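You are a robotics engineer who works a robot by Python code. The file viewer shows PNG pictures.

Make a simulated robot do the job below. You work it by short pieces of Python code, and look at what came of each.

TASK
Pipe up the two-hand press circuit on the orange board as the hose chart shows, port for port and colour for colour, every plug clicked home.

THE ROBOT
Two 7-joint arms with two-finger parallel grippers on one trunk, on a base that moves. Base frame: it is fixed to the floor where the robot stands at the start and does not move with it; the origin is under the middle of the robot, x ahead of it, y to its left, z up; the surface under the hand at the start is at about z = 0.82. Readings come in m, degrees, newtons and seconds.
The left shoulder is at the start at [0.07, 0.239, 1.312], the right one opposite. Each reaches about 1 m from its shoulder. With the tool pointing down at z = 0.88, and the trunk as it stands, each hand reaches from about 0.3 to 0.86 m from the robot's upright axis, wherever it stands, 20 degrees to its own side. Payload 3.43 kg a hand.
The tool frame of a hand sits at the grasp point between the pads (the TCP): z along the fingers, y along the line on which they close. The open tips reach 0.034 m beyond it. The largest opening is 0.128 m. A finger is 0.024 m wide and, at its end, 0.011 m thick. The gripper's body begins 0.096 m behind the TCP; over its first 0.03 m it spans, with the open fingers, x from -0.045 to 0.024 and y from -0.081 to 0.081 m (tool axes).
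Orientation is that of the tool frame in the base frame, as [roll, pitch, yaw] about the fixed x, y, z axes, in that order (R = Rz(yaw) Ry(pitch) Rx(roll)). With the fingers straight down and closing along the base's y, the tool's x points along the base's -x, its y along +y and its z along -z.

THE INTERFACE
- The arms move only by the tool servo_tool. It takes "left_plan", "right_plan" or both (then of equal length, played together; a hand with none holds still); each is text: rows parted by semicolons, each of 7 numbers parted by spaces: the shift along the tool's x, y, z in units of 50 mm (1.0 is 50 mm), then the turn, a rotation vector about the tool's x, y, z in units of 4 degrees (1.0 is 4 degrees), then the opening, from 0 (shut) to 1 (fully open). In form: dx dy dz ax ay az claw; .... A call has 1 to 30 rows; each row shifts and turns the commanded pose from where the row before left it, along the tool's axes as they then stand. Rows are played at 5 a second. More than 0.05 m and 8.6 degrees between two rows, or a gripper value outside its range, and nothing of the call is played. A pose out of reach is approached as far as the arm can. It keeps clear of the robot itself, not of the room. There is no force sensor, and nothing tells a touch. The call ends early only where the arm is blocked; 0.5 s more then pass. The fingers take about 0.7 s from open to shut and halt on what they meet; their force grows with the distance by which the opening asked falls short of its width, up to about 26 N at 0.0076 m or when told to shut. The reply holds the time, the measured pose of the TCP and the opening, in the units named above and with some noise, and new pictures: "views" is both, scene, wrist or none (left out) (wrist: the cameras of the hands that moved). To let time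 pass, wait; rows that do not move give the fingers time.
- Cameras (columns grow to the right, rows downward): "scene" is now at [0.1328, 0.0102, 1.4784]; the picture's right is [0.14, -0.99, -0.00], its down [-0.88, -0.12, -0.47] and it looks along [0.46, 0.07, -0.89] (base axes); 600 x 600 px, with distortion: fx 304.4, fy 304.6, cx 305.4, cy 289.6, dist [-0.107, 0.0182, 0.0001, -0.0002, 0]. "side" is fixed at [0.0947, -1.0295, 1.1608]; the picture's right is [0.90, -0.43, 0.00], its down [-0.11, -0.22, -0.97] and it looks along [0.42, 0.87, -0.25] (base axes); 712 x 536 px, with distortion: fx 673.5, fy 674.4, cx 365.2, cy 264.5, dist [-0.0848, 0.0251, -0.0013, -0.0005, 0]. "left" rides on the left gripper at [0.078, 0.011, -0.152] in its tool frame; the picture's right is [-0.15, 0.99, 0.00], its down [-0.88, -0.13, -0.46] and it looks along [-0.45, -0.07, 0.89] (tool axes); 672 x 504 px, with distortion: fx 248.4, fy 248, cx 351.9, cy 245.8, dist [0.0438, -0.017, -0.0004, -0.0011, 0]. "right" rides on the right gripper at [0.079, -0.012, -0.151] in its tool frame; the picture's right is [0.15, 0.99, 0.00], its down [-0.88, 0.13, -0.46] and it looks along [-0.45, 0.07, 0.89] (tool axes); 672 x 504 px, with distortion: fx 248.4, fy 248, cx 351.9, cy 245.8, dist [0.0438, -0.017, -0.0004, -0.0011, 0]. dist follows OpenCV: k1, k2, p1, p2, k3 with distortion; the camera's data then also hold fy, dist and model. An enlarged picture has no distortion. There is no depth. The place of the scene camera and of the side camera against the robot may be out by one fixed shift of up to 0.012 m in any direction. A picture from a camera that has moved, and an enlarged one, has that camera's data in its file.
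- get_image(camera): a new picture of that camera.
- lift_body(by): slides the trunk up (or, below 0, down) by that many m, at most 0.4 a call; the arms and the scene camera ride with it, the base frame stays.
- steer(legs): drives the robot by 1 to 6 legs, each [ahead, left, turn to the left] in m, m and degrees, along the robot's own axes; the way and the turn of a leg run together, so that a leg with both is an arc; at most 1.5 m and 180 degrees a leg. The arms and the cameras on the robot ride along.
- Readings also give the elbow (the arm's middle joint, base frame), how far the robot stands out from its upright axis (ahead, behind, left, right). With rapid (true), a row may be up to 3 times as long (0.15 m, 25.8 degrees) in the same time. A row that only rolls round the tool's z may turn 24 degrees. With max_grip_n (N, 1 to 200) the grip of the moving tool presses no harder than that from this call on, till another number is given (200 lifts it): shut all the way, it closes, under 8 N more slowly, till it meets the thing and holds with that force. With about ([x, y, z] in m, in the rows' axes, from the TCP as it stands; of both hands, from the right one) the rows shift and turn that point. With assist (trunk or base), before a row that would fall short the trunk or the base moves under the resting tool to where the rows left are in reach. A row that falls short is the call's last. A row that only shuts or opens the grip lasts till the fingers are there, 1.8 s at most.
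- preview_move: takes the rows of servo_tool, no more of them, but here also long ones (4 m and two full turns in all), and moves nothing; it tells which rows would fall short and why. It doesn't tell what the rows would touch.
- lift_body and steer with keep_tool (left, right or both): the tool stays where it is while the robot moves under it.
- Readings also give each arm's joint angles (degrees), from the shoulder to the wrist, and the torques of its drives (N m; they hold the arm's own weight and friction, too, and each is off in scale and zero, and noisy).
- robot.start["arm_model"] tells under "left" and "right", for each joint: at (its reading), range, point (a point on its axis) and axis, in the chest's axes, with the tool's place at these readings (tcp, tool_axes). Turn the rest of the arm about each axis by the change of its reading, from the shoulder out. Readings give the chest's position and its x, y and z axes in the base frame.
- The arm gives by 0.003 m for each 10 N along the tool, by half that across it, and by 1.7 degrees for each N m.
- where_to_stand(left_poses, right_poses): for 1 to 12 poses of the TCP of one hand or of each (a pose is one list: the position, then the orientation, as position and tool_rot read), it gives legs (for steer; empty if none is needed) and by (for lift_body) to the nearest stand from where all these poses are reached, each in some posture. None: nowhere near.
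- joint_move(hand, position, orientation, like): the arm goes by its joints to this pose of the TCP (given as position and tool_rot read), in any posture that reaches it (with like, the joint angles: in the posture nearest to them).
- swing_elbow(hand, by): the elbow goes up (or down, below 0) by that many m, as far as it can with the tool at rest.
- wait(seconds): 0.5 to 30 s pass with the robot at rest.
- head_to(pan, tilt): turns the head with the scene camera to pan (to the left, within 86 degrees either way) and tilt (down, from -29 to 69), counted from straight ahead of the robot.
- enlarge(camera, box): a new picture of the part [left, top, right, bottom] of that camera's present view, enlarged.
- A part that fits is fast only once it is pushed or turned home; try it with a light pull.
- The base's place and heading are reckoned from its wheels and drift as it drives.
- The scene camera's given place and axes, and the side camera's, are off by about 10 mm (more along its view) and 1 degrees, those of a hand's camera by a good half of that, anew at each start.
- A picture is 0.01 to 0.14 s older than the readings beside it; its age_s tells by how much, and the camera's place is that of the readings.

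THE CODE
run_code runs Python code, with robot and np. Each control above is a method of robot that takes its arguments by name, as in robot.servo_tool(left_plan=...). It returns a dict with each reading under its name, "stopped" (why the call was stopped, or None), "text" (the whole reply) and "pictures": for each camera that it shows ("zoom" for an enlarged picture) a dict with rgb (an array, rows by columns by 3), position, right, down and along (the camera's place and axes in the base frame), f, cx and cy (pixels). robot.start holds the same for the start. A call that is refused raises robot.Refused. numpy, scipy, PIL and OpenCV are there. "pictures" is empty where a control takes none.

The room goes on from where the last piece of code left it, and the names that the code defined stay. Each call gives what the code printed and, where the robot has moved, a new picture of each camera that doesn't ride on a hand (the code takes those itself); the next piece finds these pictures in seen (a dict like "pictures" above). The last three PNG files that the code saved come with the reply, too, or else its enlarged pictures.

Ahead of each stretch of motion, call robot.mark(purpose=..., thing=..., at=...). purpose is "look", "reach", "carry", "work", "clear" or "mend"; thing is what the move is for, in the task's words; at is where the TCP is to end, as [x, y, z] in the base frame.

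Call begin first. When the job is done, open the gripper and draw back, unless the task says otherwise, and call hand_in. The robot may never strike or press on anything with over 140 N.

Request:
begin()

```text
The code runs in /workdir/runs/start0.
clock: 0.0
left_position: [0.7172, 0.2271, 1.0713]
left_tool_rot: [-180.0, -0.2, -180.0]
left_opening: 0.1283
left_joint angles: [67.6, 24.2, -46.3, 77.0, 59.4, -115.6, 37.6]
left_joint torques: [33.35, 3.85, 7.12, 4.96, 0.56, 0.06, 0.13]
left_elbow: [0.4507, 0.3945, 1.1794]
right_position: [0.4634, -0.242, 1.1334]
right_tool_rot: [179.9, -0.1, 180.0]
right_opening: 0.1281
right_joint angles: [70.5, 46.8, -53.6, 129.9, -86.5, 115.2, -100.4]
right_joint torques: [14.93, 2.61, 11.82, 0.11, 0.59, -0.02, -0.11]
right_elbow: [0.3696, -0.5354, 1.2256]
trunk travel left (down, up): [-0.792, 0.148]
robot x, y, heading: [0.0005, -0.0009, 0.1]
stands out: [0.776, 0.299, 0.481, 0.617]
chest position: [0.0059, -0.0005, 1.3117]
chest axes: [[1.0, 0.0, -0.0044], [0.0, 1.0, 0.0004], [0.0044, -0.0004, 1.0]]
head pan, tilt: [8.1, 62.0]
at 0 s; pictures: scene, side
```

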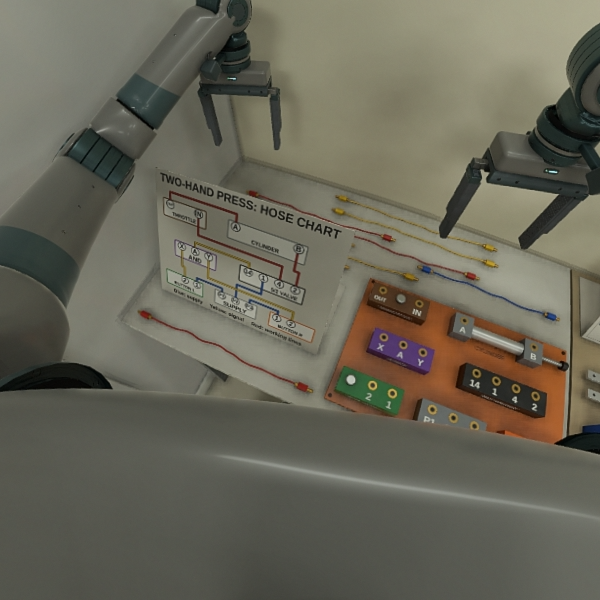

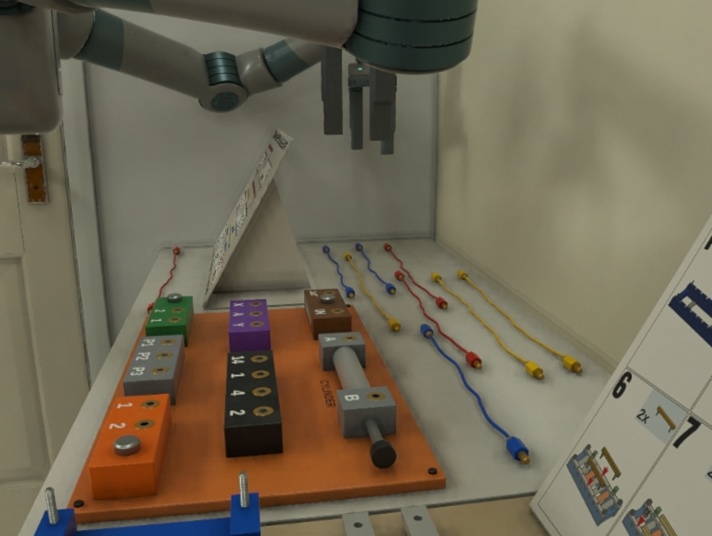

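```python
from PIL import Image
import cv2, json
print(robot.start.keys())
print(robot.start['arm_model'])
r=robot.enlarge(camera='scene', box=[145,160,365,370])
print({k:(v if k!='rgb' else v.shape) for k,v in r['pictures']['zoom'].items()})
Image.fromarray(r['pictures']['zoom']['rgb']).save('chart.png')
for c in ['left','right']:
    r=robot.get_image(camera=c)
    p=r['pictures'][c]
    print({k:(v if k!='rgb' else v.shape) for k,v in p.items()})
    Image.fromarray(p['rgb']).save(c+'.png')
```

```text
dict_keys(['stopped', 'text', 'clock', 'left_position', 'left_tool_rot', 'left_opening', 'left_joint angles', 'left_joint torques', 'left_elbow', 'right_position', 'right_tool_rot', 'right_opening', 'right_joint angles', 'right_joint torques', 'right_elbow', 'trunk travel left (down, up)', 'robot x, y, heading', 'stands out', 'chest position', 'chest axes', 'head pan, tilt', 'pictures', 'arm_model'])
{'left': {'at': [67.59, 24.23, -46.3, 76.99, 59.4, -115.58, 37.57], 'range': [[-66.0, 170.0], [-23.0, 147.0], [-147.0, 147.0], [2.0, 144.0], [-164.0, 164.0], [-115.0, 115.0], [-172.0, 172.0]], 'point': [[0.0642, 0.1638, 0.0006], [0.0642, 0.24, 0.0006], [0.1728, 0.2927, -0.0437], [0.4435, 0.3942, -0.1296], [0.5431, 0.3529, -0.0973], [0.706, 0.227, 0.0028], [0.7064, 0.227, -0.0522]], 'axis': [[0.0, -1.0, 0.0004], [0.3771, 0.0004, 0.9262], [-0.8446, -0.4103, 0.344], [-0.01, -0.6303, -0.7763], [-0.7117, 0.5499, -0.4373], [-0.6097, -0.7926, -0.0043], [-0.0075, 0.0003, 1.0]], 'slides': [False, False, False, False, False, False, False], 'tcp': [0.7077, 0.227, -0.2332], 'tool_axes': [[-1.0, 0.0, -0.0075], [0.0, 1.0, -0.0003], [0.0075, -0.0003, -1.0]]}, 'right': {'at': [70.54, 46.78, -53.58, 129.88, -86.51, 115.18, -100.41], 'range': [[-66.0, 170.0], [-23.0, 147.0], [-147.0, 147.0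], [2.0, 144.0], [-164.0, 164.0], [-115.0, 115.0], [-172.0, 172.0]], 'point': [[0.0642, -0.1628, 0.0007], [0.0642, -0.2389, 0.0007], [0.1473, -0.3326, -0.0282], [0.3657, -0.5332, -0.0837], [0.4148, -0.444, -0.0357], [0.4515, -0.2402, 0.0618], [0.452, -0.2403, 0.0069]], 'axis': [[0.0, -1.0, 0.0004], [-0.3291, -0.0004, -0.9443], [0.6466, -0.7289, -0.225], [-0.1437, -0.4061, 0.9024], [0.1604, 0.8903, 0.4262], [-0.9835, 0.1809, -0.0078], [0.0079, -0.0006, -1.0]], 'slides': [False, False, False, False, False, False, False], 'tcp': [0.4534, -0.2404, -0.1741], 'tool_axes': [[-1.0, 0.0002, -0.0079], [0.0002, 1.0, -0.0006], [0.0079, -0.0006, -1.0]]}}
{'position': array([0.1328, 0.0102, 1.4784]), 'right': array([ 0.1412, -0.99  , -0.001 ]), 'down': array([-0.8762, -0.1245, -0.4655]), 'along': array([ 0.4607,  0.0666, -0.885 ]), 'f': 794.9, 'cx': 440.5, 'cy': 368.9, 'age_s': 0.02, 'rgb': (600, 600, 3)}
{'position': array([0.6402, 0.2383, 1.2252]), 'right': array([1.441e-01, 9.895e-01, 1.000e-04]), 'down': array([ 0.8812, -0.1284,  0.4547]), 'along': array([ 0.4501, -0.0655, -0.8906]), 'f': 248.4, 'cx': 351.9, 'cy': 245.8, 'fy': 248.0, 'dist': array([ 0.0438, -0.017 , -0.0004, -0.0011,  0.    ]), 'model': 'radial', 'age_s': 0.046, 'rgb': (504, 672, 3)}
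{'position': array([ 0.3844, -0.2536,  1.2846]), 'right': array([-0.1455,  0.9894,  0.0015]), 'down': array([0.8813, 0.129 , 0.4546]), 'along': array([ 0.4496,  0.0674, -0.8906]), 'f': 248.4, 'cx': 351.9, 'cy': 245.8, 'fy': 248.0, 'dist': array([ 0.0438, -0.017 , -0.0004, -0.0011,  0.    ]), 'model': 'radial', 'age_s': 0.043, 'rgb': (504, 672, 3)}
at 0 s; pictures: chart.png, left.png, right.png
```

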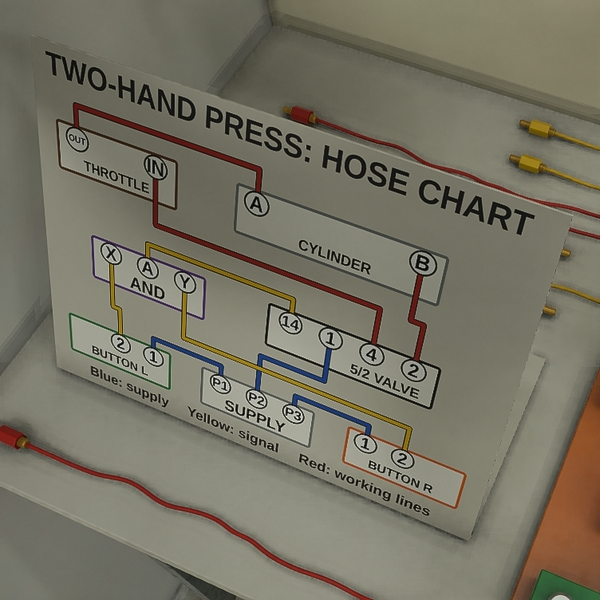

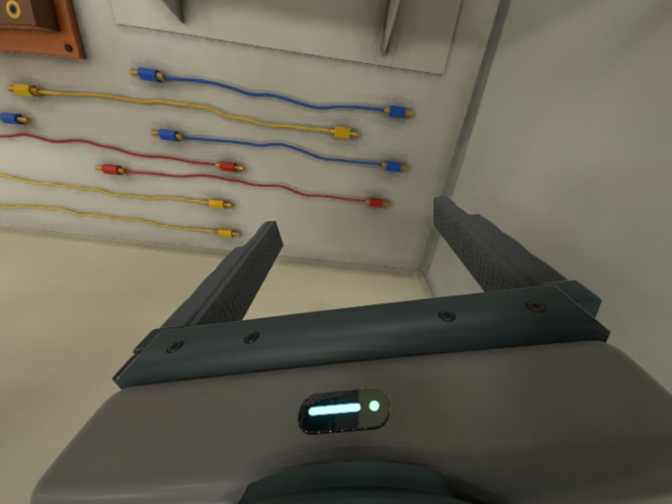

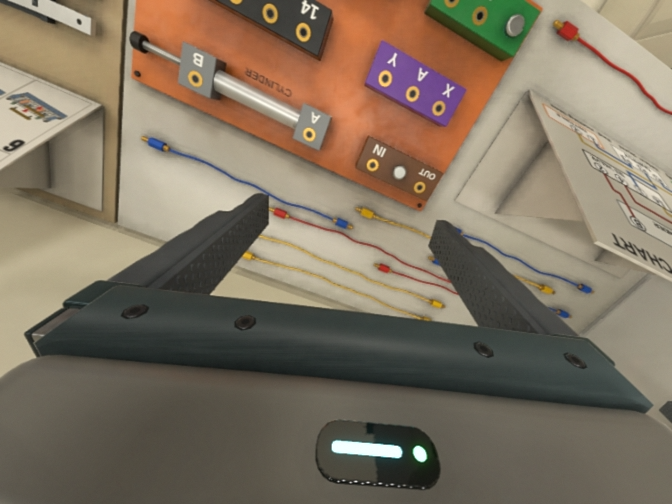

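```python
def zoom(cam,box,name):
    r=robot.enlarge(camera=cam, box=box)
    p=r['pictures']['zoom']
    Image.fromarray(p['rgb']).save(name+'.png')
    return p
z1=zoom('scene',[160,230,320,350],'z1')
z2=zoom('scene',[320,270,580,450],'z2')
z3=zoom('side',[60,230,600,536],'z3')
for z in (z1,z2,z3): print({k:(v if k!='rgb' else v.shape) for k,v in z.items()})
```

```text
{'position': array([0.1328, 0.0102, 1.4784]), 'right': array([ 0.1412, -0.99  , -0.001 ]), 'down': array([-0.8762, -0.1245, -0.4655]), 'along': array([ 0.4607,  0.0666, -0.885 ]), 'f': 1111.1, 'cx': 546.4, 'cy': 298.5, 'age_s': 0.02, 'rgb': (600, 600, 3)}
{'position': array([0.1328, 0.0102, 1.4784]), 'right': array([ 0.1412, -0.99  , -0.001 ]), 'down': array([-0.8762, -0.1245, -0.4655]), 'along': array([ 0.4607,  0.0666, -0.885 ]), 'f': 618.2, 'cx': -29.7, 'cy': 138.1, 'age_s': 0.02, 'rgb': (600, 600, 3)}
{'position': array([ 0.0947, -1.0295,  1.1608]), 'right': array([ 0.9016, -0.4325,  0.    ]), 'down': array([-0.1074, -0.2239, -0.9687]), 'along': array([ 0.419 ,  0.8734, -0.2484]), 'f': 863.6, 'cx': 403.1, 'cy': 167.8, 'age_s': 0.103, 'rgb': (539, 712, 3)}
at 0 s; pictures: z1.png, z2.png, z3.png
```

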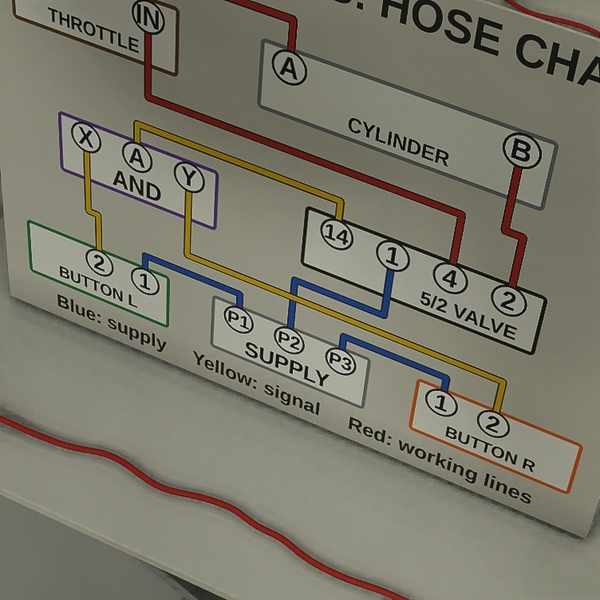

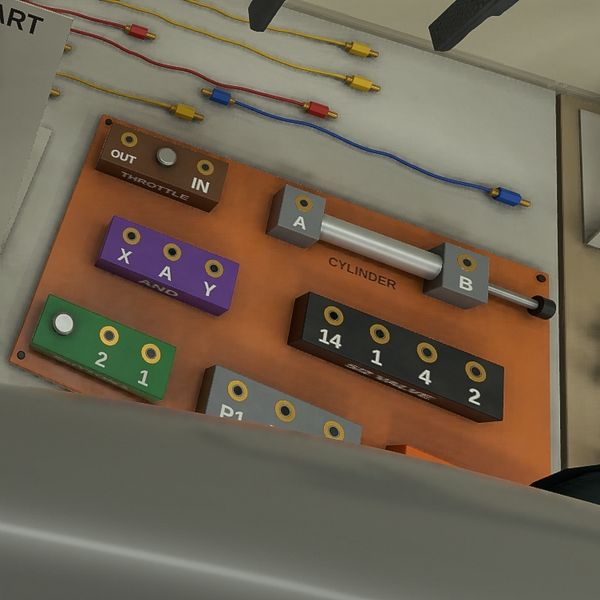

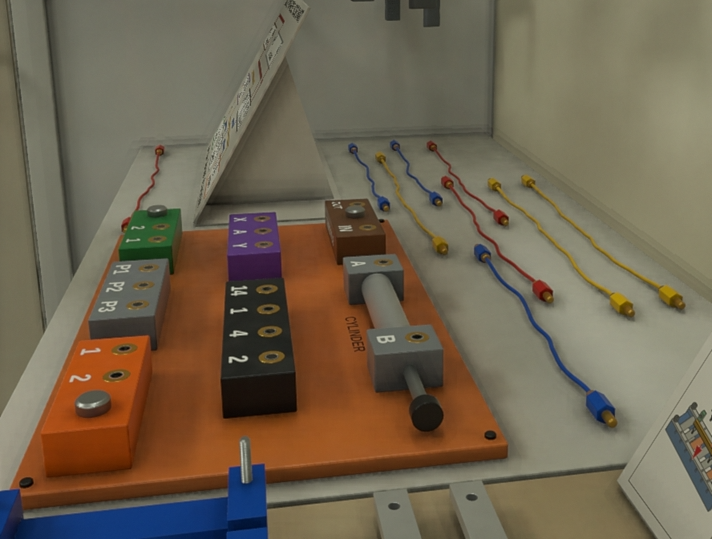

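```python
import numpy as np, cv2
from scipy.spatial.transform import Rotation as Rot
np.set_printoptions(precision=4, suppress=True, linewidth=160)
def cam_of(p):
    R=np.array([p['right'],p['down'],p['along']],float)
    u,s,vt=np.linalg.svd(R); R=u@vt
    K=np.array([[p['f'],0,p['cx']],[0,p.get('fy',p['f']),p['cy']],[0,0,1]],float)
    d=np.array(p.get('dist',[0,0,0,0,0]),float)
    return R,np.array(p['position'],float),K,d
def proj(p,X):
    R,c,K,d=cam_of(p)
    X=np.atleast_2d(np.array(X,float)); Y=(X-c)@R.T
    x=Y[:,0]/Y[:,2]; y=Y[:,1]/Y[:,2]; r2=x*x+y*y
    k=1+d[0]*r2+d[1]*r2**2+d[4]*r2**3
    xd=x*k+2*d[2]*x*y+d[3]*(r2+2*x*x); yd=y*k+d[2]*(r2+2*y*y)+2*d[3]*x*y
    o=np.stack([K[0,0]*xd+K[0,2],K[1,1]*yd+K[1,2]],1)
    o[(Y[:,2]<=0)|(r2>3.5)]=-1e4
    return o
def ray(p,uv):
    R,c,K,d=cam_of(p)
    n=cv2.undistortPointsIter(np.array(uv,float).reshape(-1,1,2),K,d,None,None,(3,100,1e-10)).reshape(-1,2)
    v=np.c_[n,np.ones(len(n))]@R
    return c,v/np.linalg.norm(v,axis=1,keepdims=True)
def onz(p,uv,z):
    c,v=ray(p,uv); t=(z-c[2])/v[:,2]
    return c+v*t[:,None]
def tri(obs):
    A=np.zeros((3,3));b=np.zeros(3)
    rs=[]
    for p,uv in obs:
        c,v=ray(p,uv); v=v[0]; M=np.eye(3)-np.outer(v,v); A+=M; b+=M@c; rs.append((c,M))
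    X=np.linalg.solve(A,b)
    return X,[np.linalg.norm(M@(X-c)) for c,M in rs]
def ortho(p,z,x0,x1,y0,y1,res=0.001,grid=0.05):
    # picture up = +x, left = +y
    xs=np.arange(x1,x0,-res); ys=np.arange(y1,y0,-res)
    X,Y=np.meshgrid(xs,ys,indexing='ij')
    uv=proj(p,np.c_[X.ravel(),Y.ravel(),np.full(X.size,z)]).astype(np.float32)
    im=cv2.remap(p['rgb'],uv[:,0].reshape(X.shape),uv[:,1].reshape(X.shape),cv2.INTER_CUBIC)
    im=np.ascontiguousarray(im)
    if grid:
        ov=im.copy()
        for x in np.arange(np.ceil(x0/grid)*grid,x1,grid):
            r=int(round((x1-x)/res)); cv2.line(ov,(0,r),(im.shape[1],r),(0,255,255),1); cv2.putText(im,'%.2f'%x,(0,r-2),0,0.4,(255,255,255),1);cv2.putText(ov,'%.2f'%x,(0,r-2),0,0.4,(255,255,255),1)
        for y in np.arange(np.ceil(y0/grid)*grid,y1,grid):
            c=int(round((y1-y)/res)); cv2.line(ov,(c,0),(c,im.shape[0]),(0,255,255),1); cv2.putText(im,'%.2f'%y,(c+2,12),0,0.4,(255,255,255),1);cv2.putText(ov,'%.2f'%y,(c+2,12),0,0.4,(255,255,255),1)
        im=cv2.addWeighted(im,0.8,ov,0.2,0)
    return im
def save(im,n): Image.fromarray(im).save(n+'.png')
P0={c:robot.get_image(camera=c)['pictures'][c] for c in ['scene','side','left','right']}
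for c in ['scene','left','right']:
    save(ortho(P0[c],0.82,0.1,0.9,-0.6,0.6),'o_'+c)
```

```text
at 0 s; pictures: o_scene.png, o_left.png, o_right.png
```

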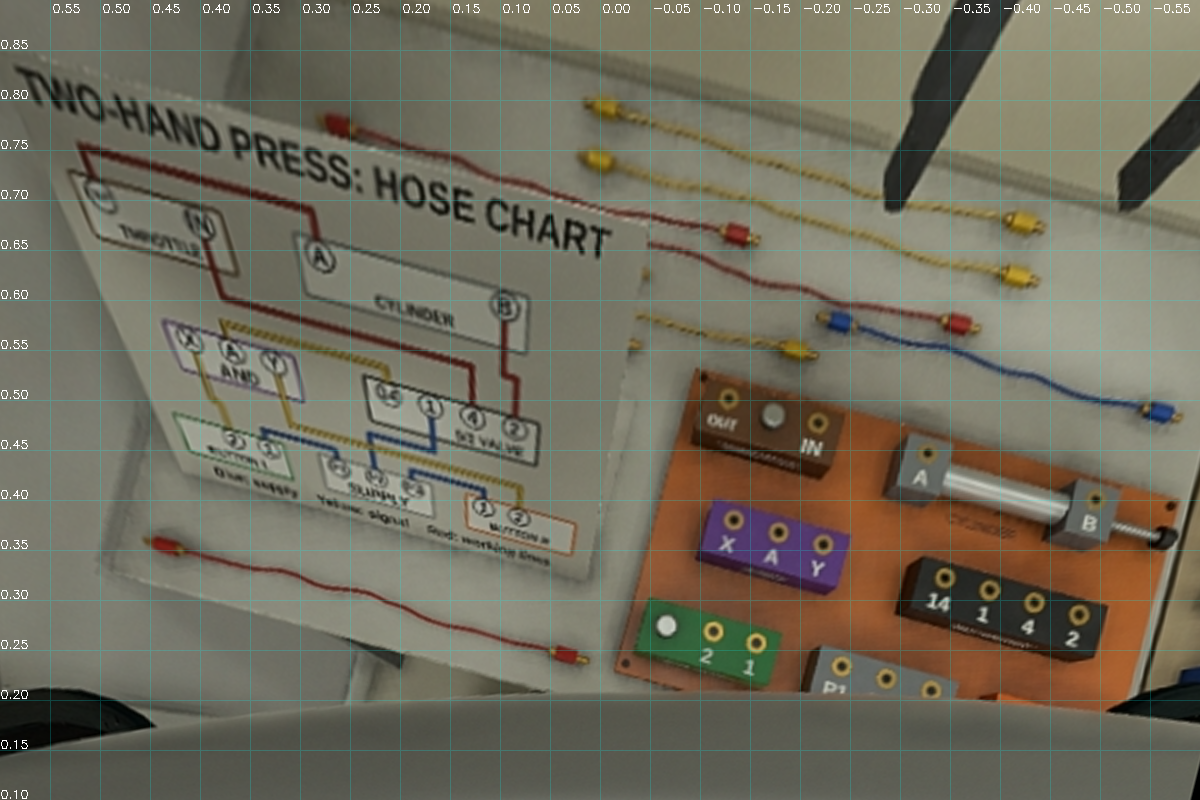

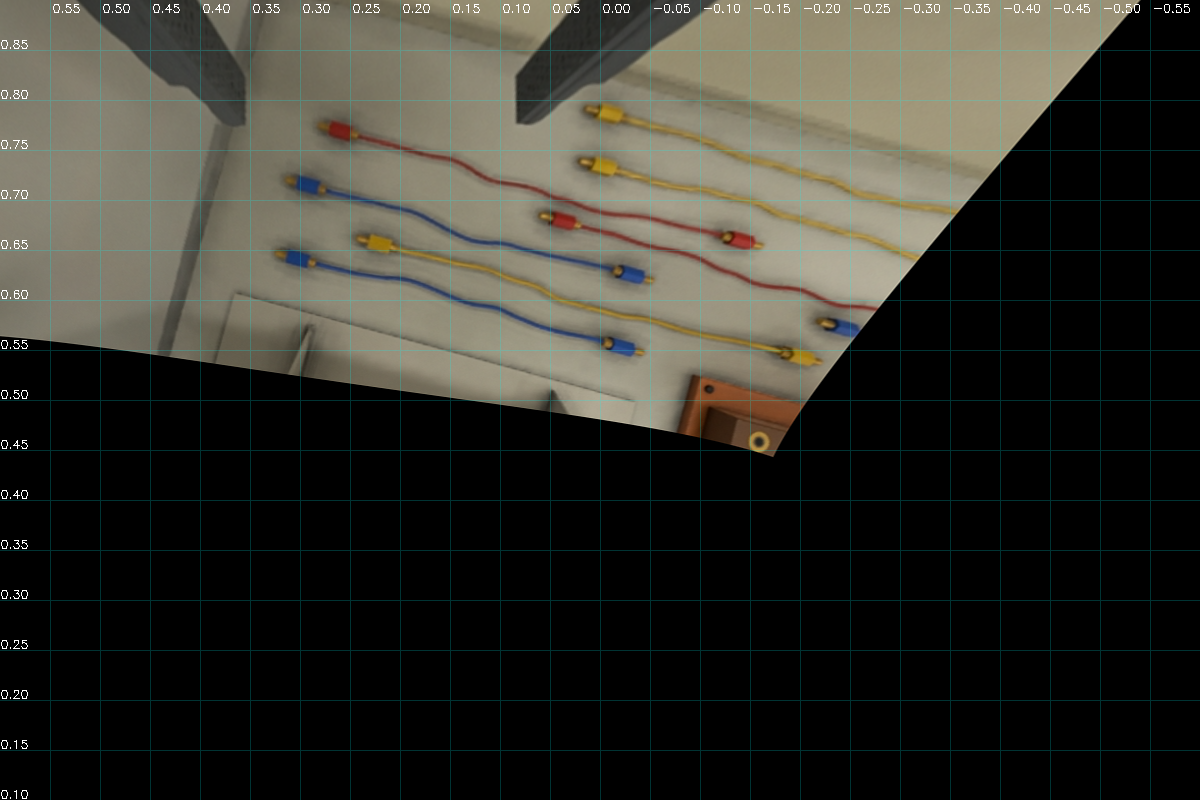

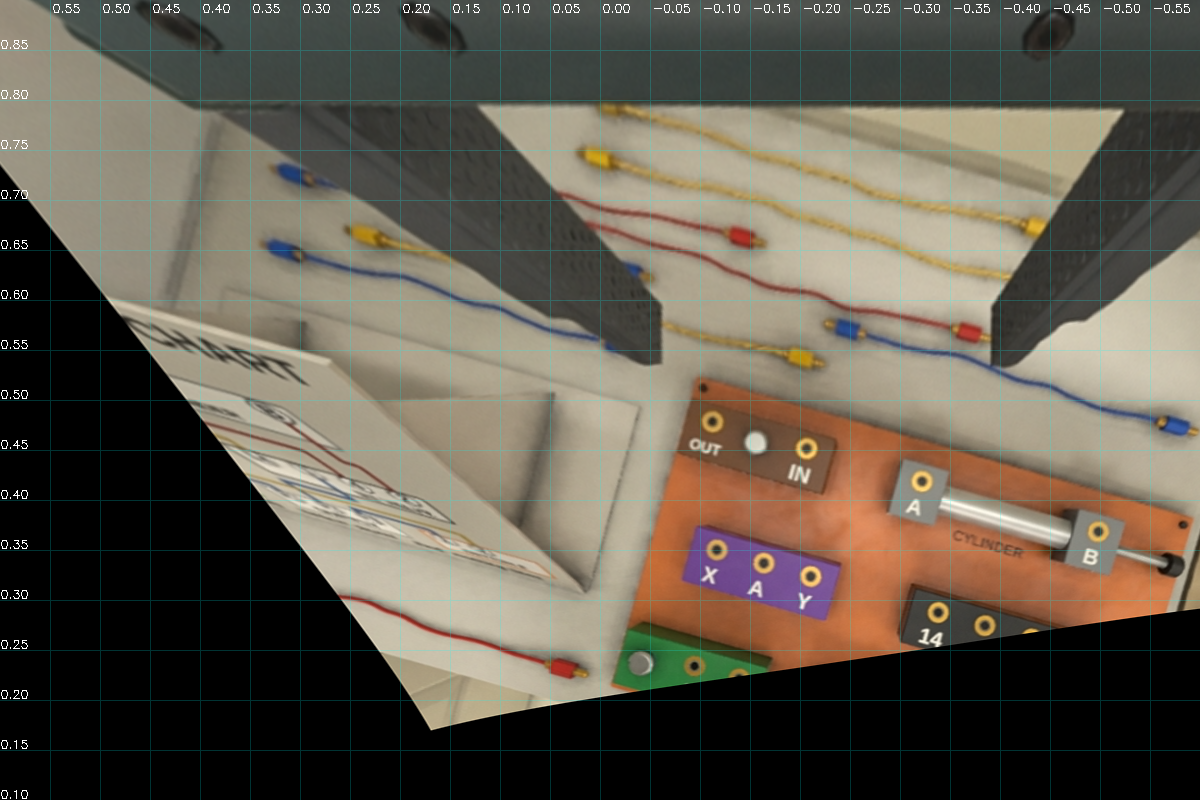

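```python
za=zoom('left',[90,50,202,162],'z1')
zb=zoom('side',[470,340,600,470],'z2')
zc=zoom('side',[290,20,450,180],'z3')
for z in (za,zb,zc): print({k:(v if k!='rgb' else v.shape) for k,v in z.items()})
r=robot.preview_move(right_plan="0 0 1 0 0 0 1; 0 0 1 0 5 0 1")
print(r)
```

```text
{'position': array([0.6402, 0.2383, 1.2252]), 'right': array([0.1441, 0.9895, 0.0001]), 'down': array([ 0.8812, -0.1284,  0.4547]), 'along': array([ 0.4501, -0.0655, -0.8906]), 'f': 1148.3, 'cx': 1259.6, 'cy': 881.4, 'age_s': 0.046, 'rgb': (506, 672, 3)}
{'position': array([ 0.0947, -1.0295,  1.1608]), 'right': array([ 0.9016, -0.4325,  0.    ]), 'down': array([-0.1074, -0.2239, -0.9687]), 'along': array([ 0.419 ,  0.8734, -0.2484]), 'f': 2714.3, 'cx': -338.5, 'cy': -305.1, 'age_s': 0.103, 'rgb': (539, 712, 3)}
{'position': array([ 0.0947, -1.0295,  1.1608]), 'right': array([ 0.9016, -0.4325,  0.    ]), 'down': array([-0.1074, -0.2239, -0.9687]), 'along': array([ 0.419 ,  0.8734, -0.2484]), 'f': 2235.0, 'cx': 339.5, 'cy': 818.9, 'age_s': 0.103, 'rgb': (539, 712, 3)}
{'stopped': None, 'text': 'every row is in reach', 'every row is in reach': '', 'pictures': {}}
at 0 s; pictures: scene, side, z1.png, z2.png, z3.png
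```

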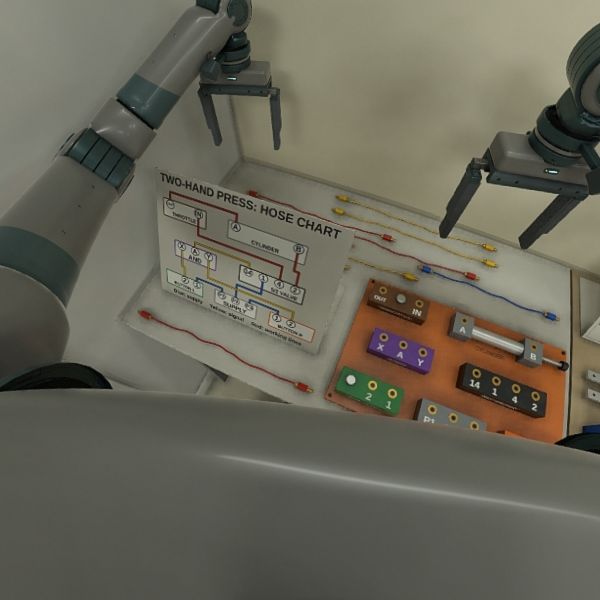

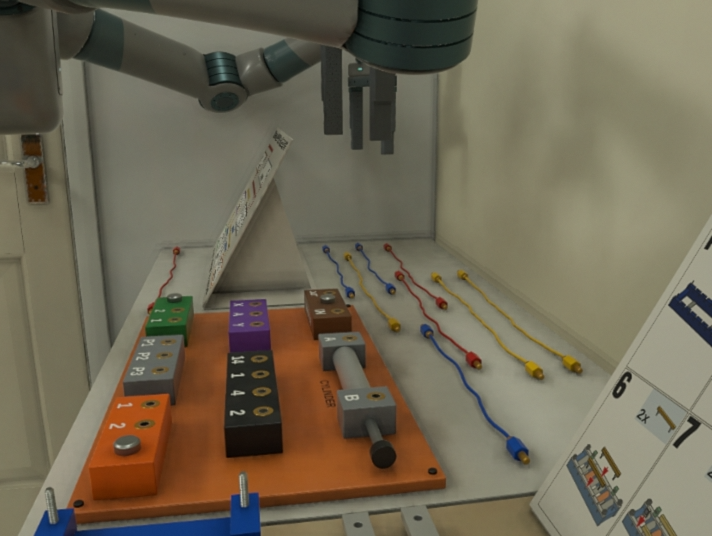

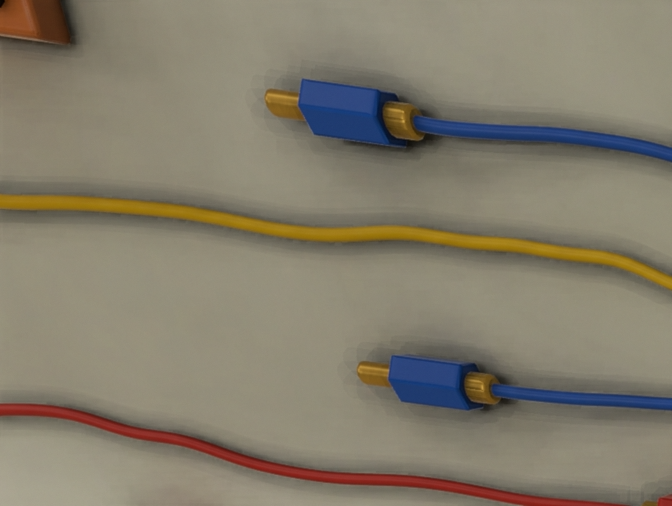

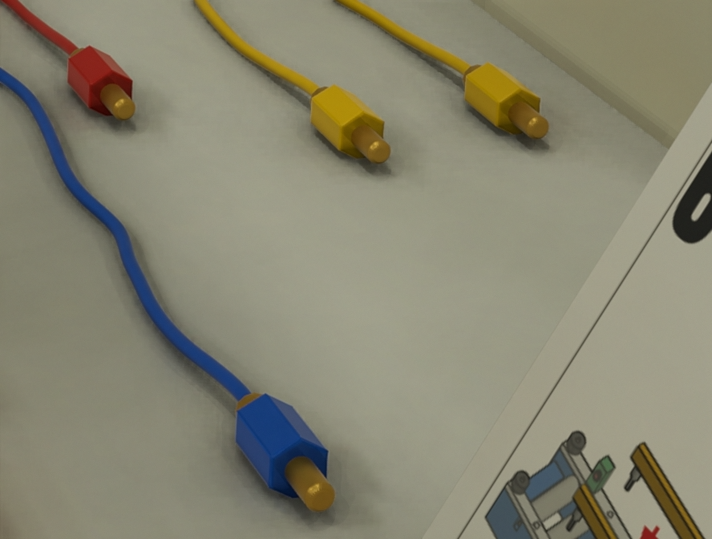

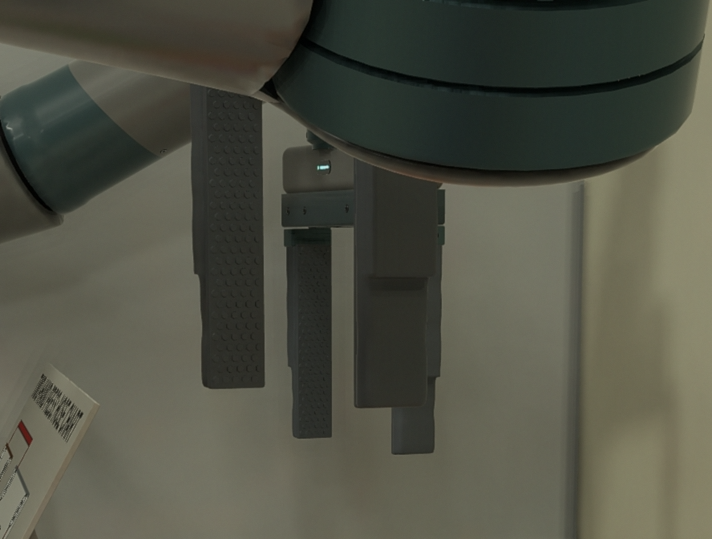

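```python
def Rtool(rpy): return Rot.from_euler('xyz',rpy,degrees=True).as_matrix()
S0=robot.start
def tips(S,h):
    R=Rtool(S[h+'_tool_rot']); p=np.array(S[h+'_position']); o=S[h+'_opening']/2
    return np.array([p+R@np.array([sx*0.012,sy*o,0.034]) for sy in(-1,1) for sx in (-1,1)])
def mark(p,X,col=(0,255,0),im=None,r=3):
    im=p['rgb'].copy() if im is None else im
    for uv in proj(p,X):
        if abs(uv).max()<5000:
            cv2.drawMarker(im,(int(round(uv[0])),int(round(uv[1]))),col,cv2.MARKER_CROSS,2*r+1,1)
    return im
def bright(im,g=0.6): return (255*(im/255.)**g).astype(np.uint8)
ZF={}
for h in ['left','right']:
    T=tips(S0,h); ims=[]
    for k in (0,2):
        uv=proj(P0[h],T[k:k+2]).mean(0)
        p=robot.enlarge(camera=h,box=[int(uv[0]-56),int(uv[1]-42),int(uv[0]+56),int(uv[1]+42)])['pictures']['zoom']
        ZF[h,k]=p
        print(h,k,proj(p,T[k:k+2]).ravel(),p['f'],p['cx'],p['cy'],p['rgb'].shape)
        ims.append(mark(p,T,im=bright(p['rgb']))[:500])
    save(np.hstack(ims),'f_'+h)
```

```text
left 0 [358.4826 335.2274 309.308  179.4366] 1495.6 793.6 317.4 (506, 672, 3)
left 2 [342.063  341.6171 342.202  171.9187] 1498.8 -137.1 444.1 (506, 672, 3)
right 0 [334.464  339.3162 334.4459 169.6422] 1497.2 817.7 419.7 (506, 672, 3)
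right 2 [316.9    334.205  366.5846 178.4182] 1495.6 -118.6 293.4 (506, 672, 3)
at 0 s; pictures: f_left.png, f_right.png
```

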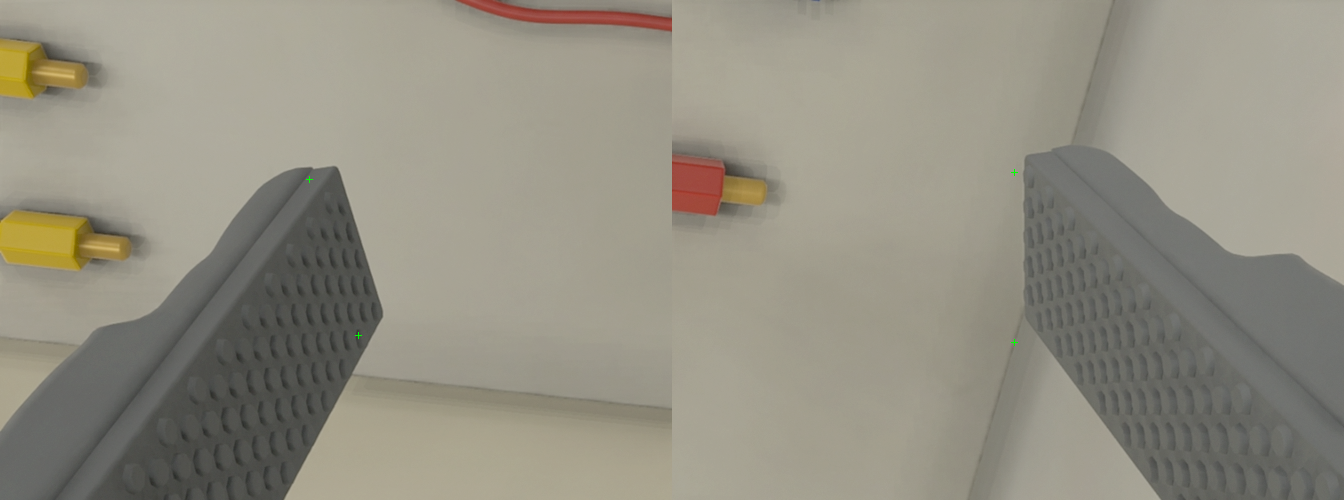

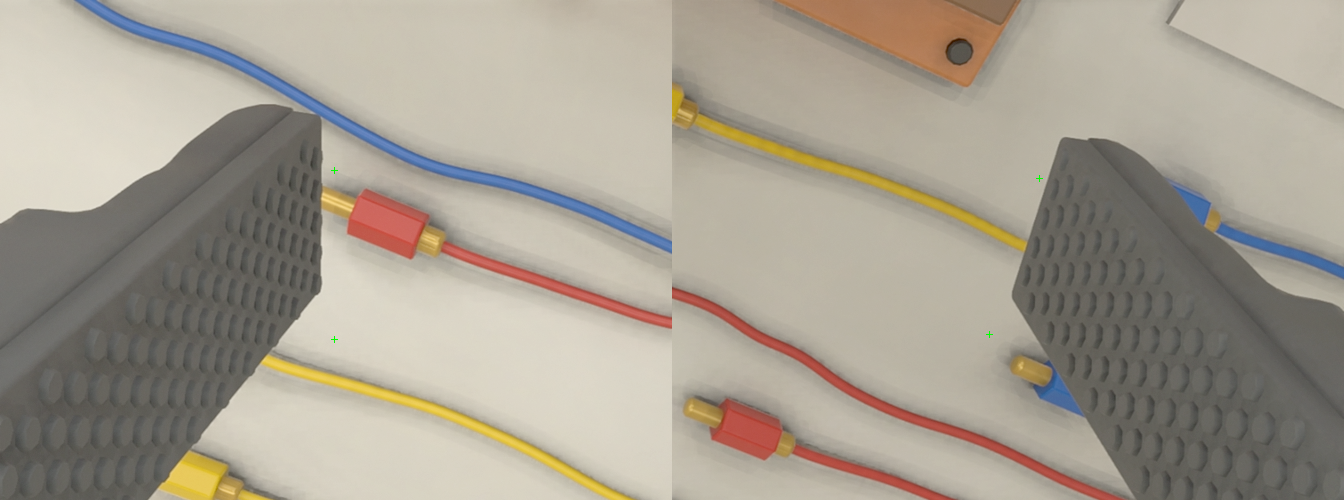

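```python
PORTN=['OUT','IN','CA','CB','X','A','Y','V14','V1','V4','V2','L2','L1','P1','P2','P3','R1','R2']
sc=dict(OUT=(129,139),IN=(205,167),CA=(303,203),CB=(466,262),X=(131,236),A=(171,252),Y=(213,268),V14=(334,316),V1=(379,334),V4=(427,352),V2=(476,372),L2=(108,336),L1=(150,353),P1=(237,390),P2=(285,410),P3=(334,431))
sd=dict(OUT=(352,204),IN=(364,228),CA=(381,263),CB=(418,337),X=(262,218),A=(264,230),Y=(264,243),V14=(267,289),V1=(268,310),V4=(270,331),V2=(272,357),L2=(161,226),L1=(158,240),P1=(149,267),P2=(145,286),P3=(139,306),R1=(124,349),R2=(116,376))
rt=dict(OUT=(420,187),IN=(373,165),CA=(310,134),CB=(195,78),X=(439,108),A=(413,94),Y=(386,78),V14=(304,32),V1=(271,14),L2=(480,15))
est={}
for n in PORTN:
    o=[]
    if n in sc:o.append((z2,sc[n]))
    if n in sd:o.append((z3,sd[n]))
    if n in rt:o.append((P0['right'],rt[n]))
    if len(o)>1:
        X,e=tri(o); est[n]=X; print(n,X,np.array(e))
def zat(cam,X,w=None,base=None,size=0.05):
    b=base if base is not None else robot.get_image(camera=cam)['pictures'][cam]
    uv=proj(b,X).mean(0); H,W=b['rgb'].shape[:2]
    if w is None: w=max(W/6,size*b['f']/np.linalg.norm(np.mean(np.atleast_2d(X),0)-b['position']))
    h=w*H/W
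    l=min(max(uv[0]-w/2,0),W-w); t=min(max(uv[1]-h/2,0),H-h)
    return robot.enlarge(camera=cam,box=[int(l),int(t),int(l+w),int(t+h)])['pictures']['zoom']
save(zat('right',est['A'],base=P0['right'])['rgb'],'z1')
save(zat('side',est['V4'],base=P0['side'])['rgb'],'z2')
save(zat('scene',est['V4'],base=P0['scene'])['rgb'],'z3')
```

```text
OUT [ 0.4692 -0.121   0.8664] [0.0057 0.0054 0.0037]
IN [ 0.4472 -0.2052  0.8646] [0.006  0.004  0.0043]
CA [ 0.4191 -0.3087  0.8639] [0.0072 0.0024 0.0059]
CB [ 0.3766 -0.4686  0.8636] [0.0089 0.0015 0.0087]
X [ 0.3559 -0.126   0.8658] [0.006  0.0036 0.0035]
A [ 0.3449 -0.1675  0.8655] [0.0061 0.0028 0.0042]
Y [ 0.3328 -0.2094  0.8663] [0.0072 0.0034 0.0049]
V14 [ 0.3011 -0.3247  0.8648] [0.0078 0.0039 0.0051]
V1 [ 0.2897 -0.3665  0.8635] [0.0083 0.0045 0.0054]
V4 [ 0.2811 -0.4046  0.862 ] [0.0058 0.0058]
V2 [ 0.2693 -0.4474  0.8609] [0.0056 0.0056]
L2 [ 0.2504 -0.1064  0.8658] [0.0079 0.0058 0.0033]
L1 [ 0.2413 -0.1441  0.8637] [0.0071 0.0071]
P1 [ 0.2191 -0.2235  0.8646] [0.0076 0.0076]
P2 [ 0.2082 -0.2665  0.8628] [0.0077 0.0077]
P3 [ 0.1964 -0.3089  0.8621] [0.0081 0.0081]
at 0 s; pictures: z1.png, z2.png, z3.png
```

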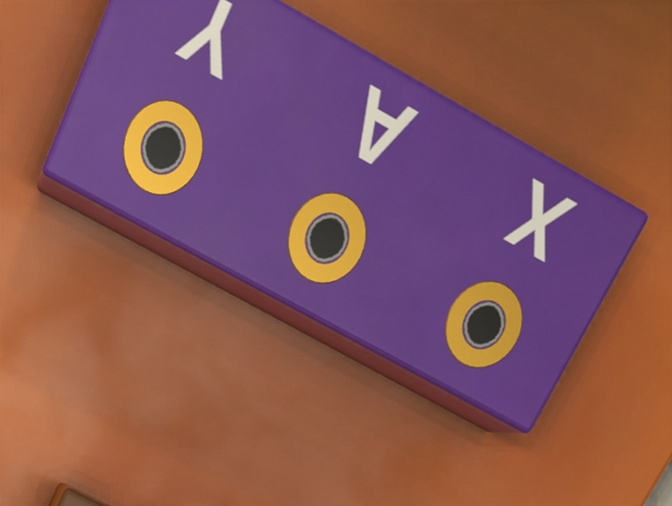

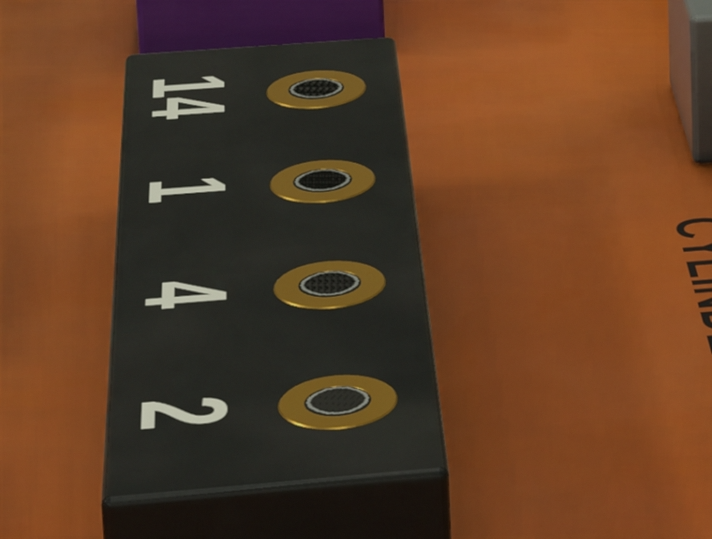

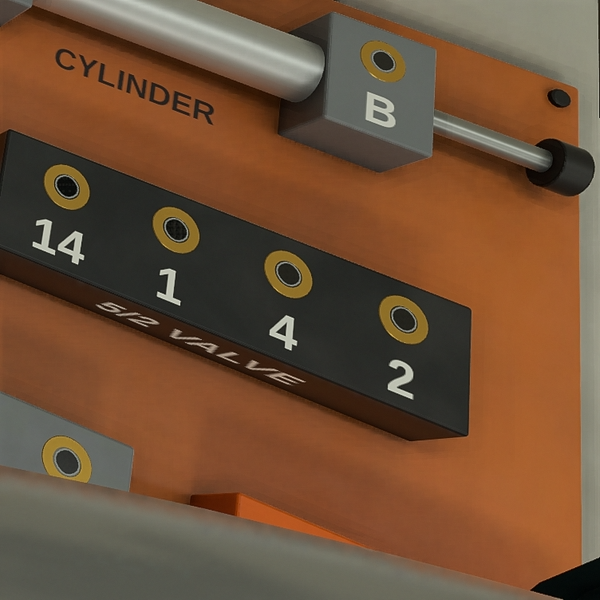

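```python
from scipy.optimize import least_squares
from scipy import ndimage as ndi
def rect(p,C,half=0.025,res=0.0002,e1=np.array([1.,0,0]),e2=np.array([0,1.,0])):
    s=np.arange(-half,half+res/2,res)
    A,B=np.meshgrid(s,s,indexing='ij')
    X=C+A[...,None]*e1+B[...,None]*e2
    uv=proj(p,X.reshape(-1,3)).astype(np.float32)
    im=cv2.remap(p['rgb'],uv[:,0].reshape(A.shape),uv[:,1].reshape(A.shape),cv2.INTER_LINEAR)
    return im,s
def brass(im):
    f=cv2.GaussianBlur(im,(0,0),1.0).astype(np.float32)/255
    hsv=cv2.cvtColor(f,cv2.COLOR_RGB2HSV)
    return ((hsv[...,0]>32)&(hsv[...,0]<58)&(hsv[...,1]>0.38)&(hsv[...,2]>0.2))
def find_ring(p,C,half=0.032,RO=0.0098,RI=0.0054,dbg=None):
    res=0.0002
    im,s=rect(p,C,half,res)
    m=brass(im).astype(np.float32)
    n=int(0.0125/res); yy,xx=np.mgrid[-n:n+1,-n:n+1]*res; rr=np.hypot(xx,yy)
    k=((rr<RO)&(rr>RI)).astype(np.float32); k/=k.sum()
    k2=((rr<RI-0.001)|((rr>RO+0.0005)&(rr<0.0125))).astype(np.float32); k2/=k2.sum()
    sc_=cv2.filter2D(m,-1,k-k2,borderType=cv2.BORDER_CONSTANT)
    i,j=np.unravel_index(np.argmax(sc_),sc_.shape); score=sc_[i,j]
    c=np.array([i,j],float)
    f=cv2.GaussianBlur(im.astype(np.float32),(0,0),1.0)
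    rad=RO/res
    for it in range(2):
        pts=[]
        for a in np.linspace(0,2*np.pi,72,endpoint=False):
            d=np.array([np.cos(a),np.sin(a)]); r=rad+np.arange(-8,8.01,0.5)
            q=c[:,None]+d[:,None]*r
            mi=ndi.map_coordinates(m,c[:,None]+d[:,None]*np.array([rad-7,rad+7]),order=0)
            if not(mi[0]>0.5 and mi[1]<0.5): continue
            v=np.stack([ndi.map_coordinates(f[...,ch],q,order=1) for ch in range(3)],1)
            dv=v[:3].mean(0)-v[-3:].mean(0); t=(v-v[-3:].mean(0))@dv/(dv@dv+1e-9)
            pts.append(c+d*(r[0]+0.5*(np.clip(t,0,1).sum()-0.5)))
        if len(pts)<20: return None
        pts=np.array(pts)
        o=least_squares(lambda x:np.hypot(*(pts-x[:2]).T)-x[2],[c[0],c[1],rad],loss='soft_l1',f_scale=0.5)
        c=o.x[:2]; rad=o.x[2]
    X=C+np.array([s[0]+c[0]*res,s[0]+c[1]*res,0])
    if dbg is not None:
        d=im.copy(); cv2.circle(d,(int(round(c[1])),int(round(c[0]))),int(round(rad)),(0,255,0),1); dbg.append(cv2.resize(d[::-1,::-1],(160,160),interpolation=cv2.INTER_AREA))
    return dict(X=X,uv=proj(p,X)[0],r=rad*res,score=float(score),n=len(pts),rms=float(np.std(o.fun))*res)
def tile(ims,n=8):
    h=max(i.shape[0] for i in ims); w=max(i.shape[1] for i in ims)
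    rows=(len(ims)+n-1)//n; out=np.zeros((rows*h,min(n,len(ims))*w,3),np.uint8)
    for k,i in enumerate(ims): out[k//n*h:k//n*h+i.shape[0],k%n*w:k%n*w+i.shape[1]]=i
    return out
OBS=[]  # dict(cam,R,c,xy(normalised),lm,stand,sig,shot)
def addobs(cam,p,uv,lm,stand,sig=None,shot=None):
    R,c,K,d=cam_of(p); _,v=ray(p,uv); v=R@v[0]
    OBS.append(dict(cam=cam,R=R,c=c,v=v,lm=lm,stand=stand,sig=sig or 0.0006,shot=shot))
dbg=[]
lists=[('scene',sc,z2),('side',sd,z3),('right',rt,P0['right']),('left',dict(OUT=(12,9)),P0['left'])]
for cam,D,pp in lists:
    for n,uv in D.items():
        C=onz(pp,uv,0.865)[0]
        p=zat(cam,C,base=P0[cam]); f=find_ring(p,C,half=0.02,dbg=dbg)
        print(cam,n,None if f is None else (f['X'],round(f['r'],4),round(f['score'],2),f['n'],round(f['rms'],5)))
        if f and f['n']>35: addobs(cam,p,f['uv'],n,0,shot=(cam,0))
save(tile(dbg),'z1')
```

```text
scene OUT (array([ 0.4755, -0.1199,  0.865 ]), np.float64(0.009), 0.94, 72, 0.0001)
scene IN (array([ 0.4528, -0.2031,  0.865 ]), np.float64(0.009), 0.94, 72, 0.00012)
scene CA (array([ 0.4247, -0.305 ,  0.865 ]), np.float64(0.009), 0.82, 72, 3e-05)
scene CB (array([ 0.3818, -0.4616,  0.865 ]), np.float64(0.009), 0.82, 72, 4e-05)
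scene X (array([ 0.3626, -0.1246,  0.865 ]), np.float64(0.009), 0.73, 72, 4e-05)
scene A (array([ 0.3511, -0.1663,  0.865 ]), np.float64(0.009), 0.73, 72, 4e-05)
scene Y (array([ 0.3398, -0.2078,  0.865 ]), np.float64(0.009), 0.73, 72, 4e-05)
scene V14 (array([ 0.3087, -0.3212,  0.865 ]), np.float64(0.0091), 0.9, 72, 8e-05)
scene V1 (array([ 0.2973, -0.3628,  0.865 ]), np.float64(0.0091), 0.9, 72, 8e-05)
scene V4 (array([ 0.2859, -0.4044,  0.865 ]), np.float64(0.0091), 0.9, 72, 9e-05)
scene V2 (array([ 0.2746, -0.4459,  0.865 ]), np.float64(0.0091), 0.92, 72, 0.0001)
scene L2 (array([ 0.2591, -0.1056,  0.865 ]), np.float64(0.0089), 0.78, 72, 3e-05)
scene L1 (array([ 0.2482, -0.1454,  0.865 ]), np.float64(0.009), 0.77, 72, 3e-05)
scene P1 (array([ 0.2264, -0.2249,  0.865 ]), np.float64(0.009), 0.83, 72, 3e-05)
scene P2 (array([ 0.215 , -0.2665,  0.865 ]), np.float64(0.009), 0.82, 72, 3e-05)
scene P3 (array([ 0.2037, -0.3081,  0.865 ]), np.float64(0.0089), 0.71, 58, 0.00024)
side OUT (array([ 0.4698, -0.1216,  0.865 ]), np.float64(0.0093), 0.85, 55, 6e-05)
side IN (array([ 0.4464, -0.2068,  0.865 ]), np.float64(0.0094), 0.96, 67, 0.00021)
side CA (array([ 0.4176, -0.3119,  0.865 ]), np.float64(0.0095), 0.92, 72, 0.00012)
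side CB (array([ 0.3731, -0.474 ,  0.865 ]), np.float64(0.0095), 0.94, 72, 6e-05)
side X (array([ 0.3521, -0.1264,  0.865 ]), np.float64(0.0095), 0.73, 72, 0.00015)
side A (array([ 0.3402, -0.1692,  0.865 ]), np.float64(0.0095), 0.75, 72, 0.00014)
side Y (array([ 0.3284, -0.2117,  0.865 ]), np.float64(0.0095), 0.76, 72, 0.00012)
side V14 (array([ 0.2962, -0.3282,  0.865 ]), np.float64(0.0096), 0.99, 72, 0.00015)
side V1 (array([ 0.2843, -0.3711,  0.865 ]), np.float64(0.0096), 0.99, 72, 0.00015)
side V4 (array([ 0.2725, -0.414 ,  0.865 ]), np.float64(0.0096), 1.0, 72, 0.00015)
side V2 (array([ 0.2605, -0.4571,  0.865 ]), np.float64(0.0096), 1.0, 72, 0.00014)
side L2 (array([ 0.2444, -0.1067,  0.865 ]), np.float64(0.0095), 0.84, 72, 0.00022)
side L1 (array([ 0.233 , -0.1474,  0.865 ]), np.float64(0.0095), 0.84, 72, 0.0002)
side P1 (array([ 0.2104, -0.2288,  0.865 ]), np.float64(0.0095), 0.9, 72, 7e-05)
side P2 (array([ 0.1985, -0.2716,  0.865 ]), np.float64(0.0095), 0.92, 72, 0.0001)
side P3 (array([ 0.1866, -0.3143,  0.865 ]), np.float64(0.0095), 0.92, 72, 0.00012)
side R1 (array([ 0.1638, -0.396 ,  0.865 ]), np.float64(0.0095), 0.87, 72, 0.00018)
side R2 (array([ 0.1524, -0.4371,  0.865 ]), np.float64(0.0095), 0.87, 72, 0.00019)
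right OUT (array([ 0.4702, -0.125 ,  0.865 ]), np.float64(0.0092), 0.94, 72, 8e-05)
right IN (array([ 0.4459, -0.2101,  0.865 ]), np.float64(0.0092), 0.94, 72, 3e-05)
right CA (array([ 0.4162, -0.3143,  0.865 ]), np.float64(0.0091), 0.89, 72, 2e-05)
right CB (array([ 0.3708, -0.4737,  0.865 ]), np.float64(0.0091), 0.87, 72, 5e-05)
right X (array([ 0.3544, -0.1291,  0.865 ]), np.float64(0.0092), 0.79, 72, 4e-05)
right A (array([ 0.3423, -0.1715,  0.865 ]), np.float64(0.0092), 0.8, 72, 3e-05)
right Y (array([ 0.3303, -0.2138,  0.865 ]), np.float64(0.0091), 0.8, 72, 2e-05)
right V14 (array([ 0.2977, -0.3291,  0.865 ]), np.float64(0.0091), 0.92, 72, 2e-05)
right V1 (array([ 0.2857, -0.3713,  0.865 ]), np.float64(0.0091), 0.92, 72, 2e-05)
right L2 (array([ 0.2493, -0.109 ,  0.865 ]), np.float64(0.0092), 0.82, 72, 7e-05)
left OUT (array([ 0.479 , -0.1143,  0.865 ]), np.float64(0.0089), 0.85, 72, 4e-05)
at 0 s; pictures: z1.png
```

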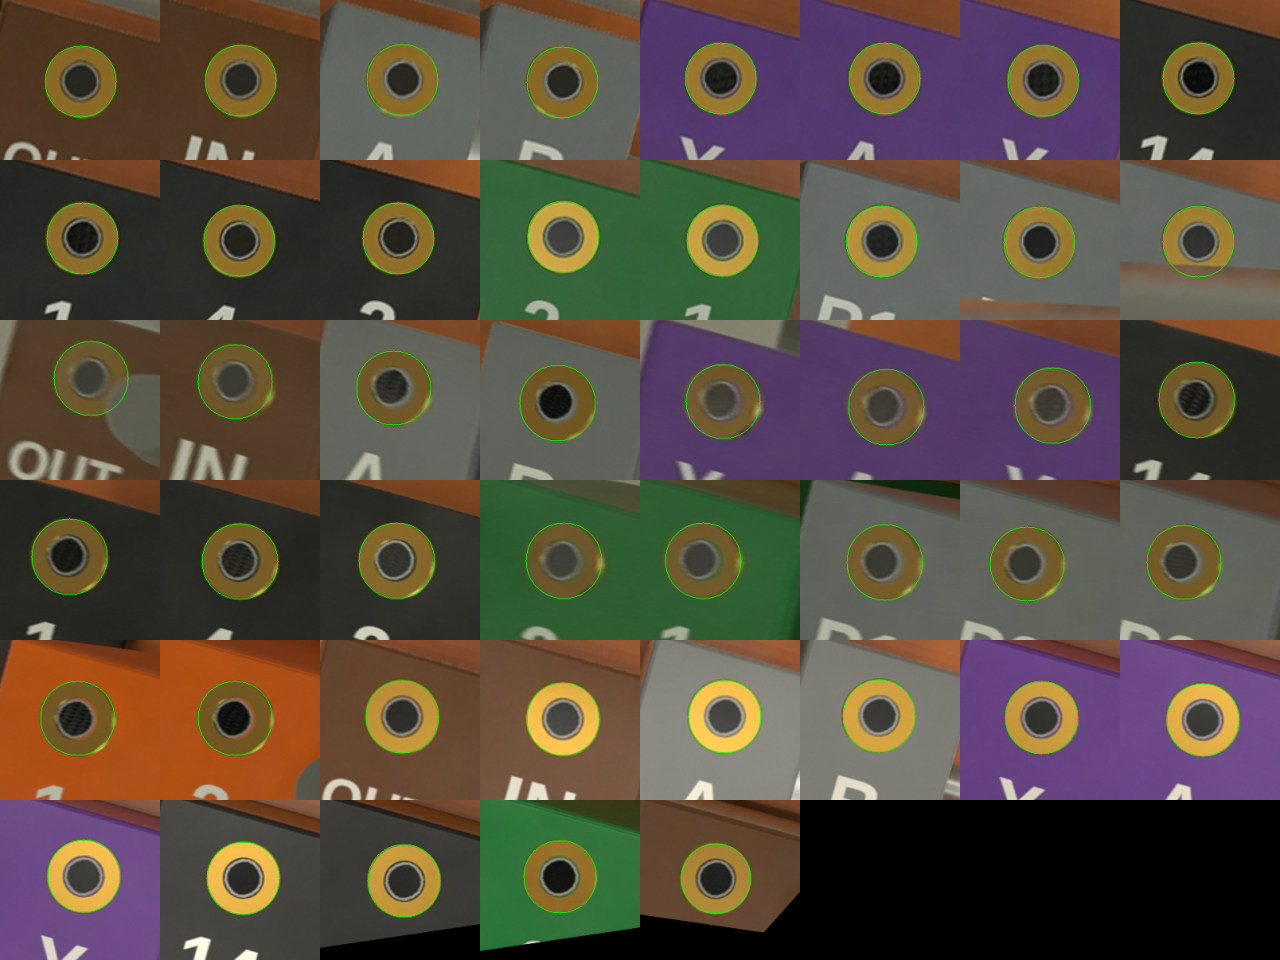

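```python
# approx plug centres (at z=.82 ortho) ; L = left end, R = right end
PL0={'R1L':(0.355,0.437),'R1R':(0.243,0.035),'B1L':(0.642,0.305),'B1R':(0.554,-0.02),'Y1L':(0.657,0.222),'Y1R':(0.545,-0.2),
'B2L':(0.714,0.293),'B2R':(0.627,-0.03),'B3L':(0.575,-0.24),'B3R':(0.483,-0.565),'R2L':(0.68,0.04),'R2R':(0.572,-0.362),
'R3L':(0.77,0.262),'R3R':(0.663,-0.138),'Y2L':(0.737,0.003),'Y2R':(0.625,-0.417),'Y3L':(0.79,-0.005),'Y3R':(0.677,-0.422)}
ZP={}
for cam in ['left','right','scene']:
    ims=[]
    for n,(x,y) in PL0.items():
        C=np.array([x,y,0.82]); uv=proj(P0[cam],C)[0]; H,W=P0[cam]['rgb'].shape[:2]
        if not(5<uv[0]<W-5 and 5<uv[1]<H-5): continue
        p=zat(cam,C,base=P0[cam]); ZP[cam,n]=p
        im,s=rect(p,C,0.04,0.0004); im=np.ascontiguousarray(im[::-1,::-1]); cv2.putText(im,n,(2,14),0,0.5,(255,255,255),1); ims.append(im)
    save(tile(ims,6),'pl_'+cam)
```

```text
at 0 s; pictures: pl_left.png, pl_right.png, pl_scene.png
```

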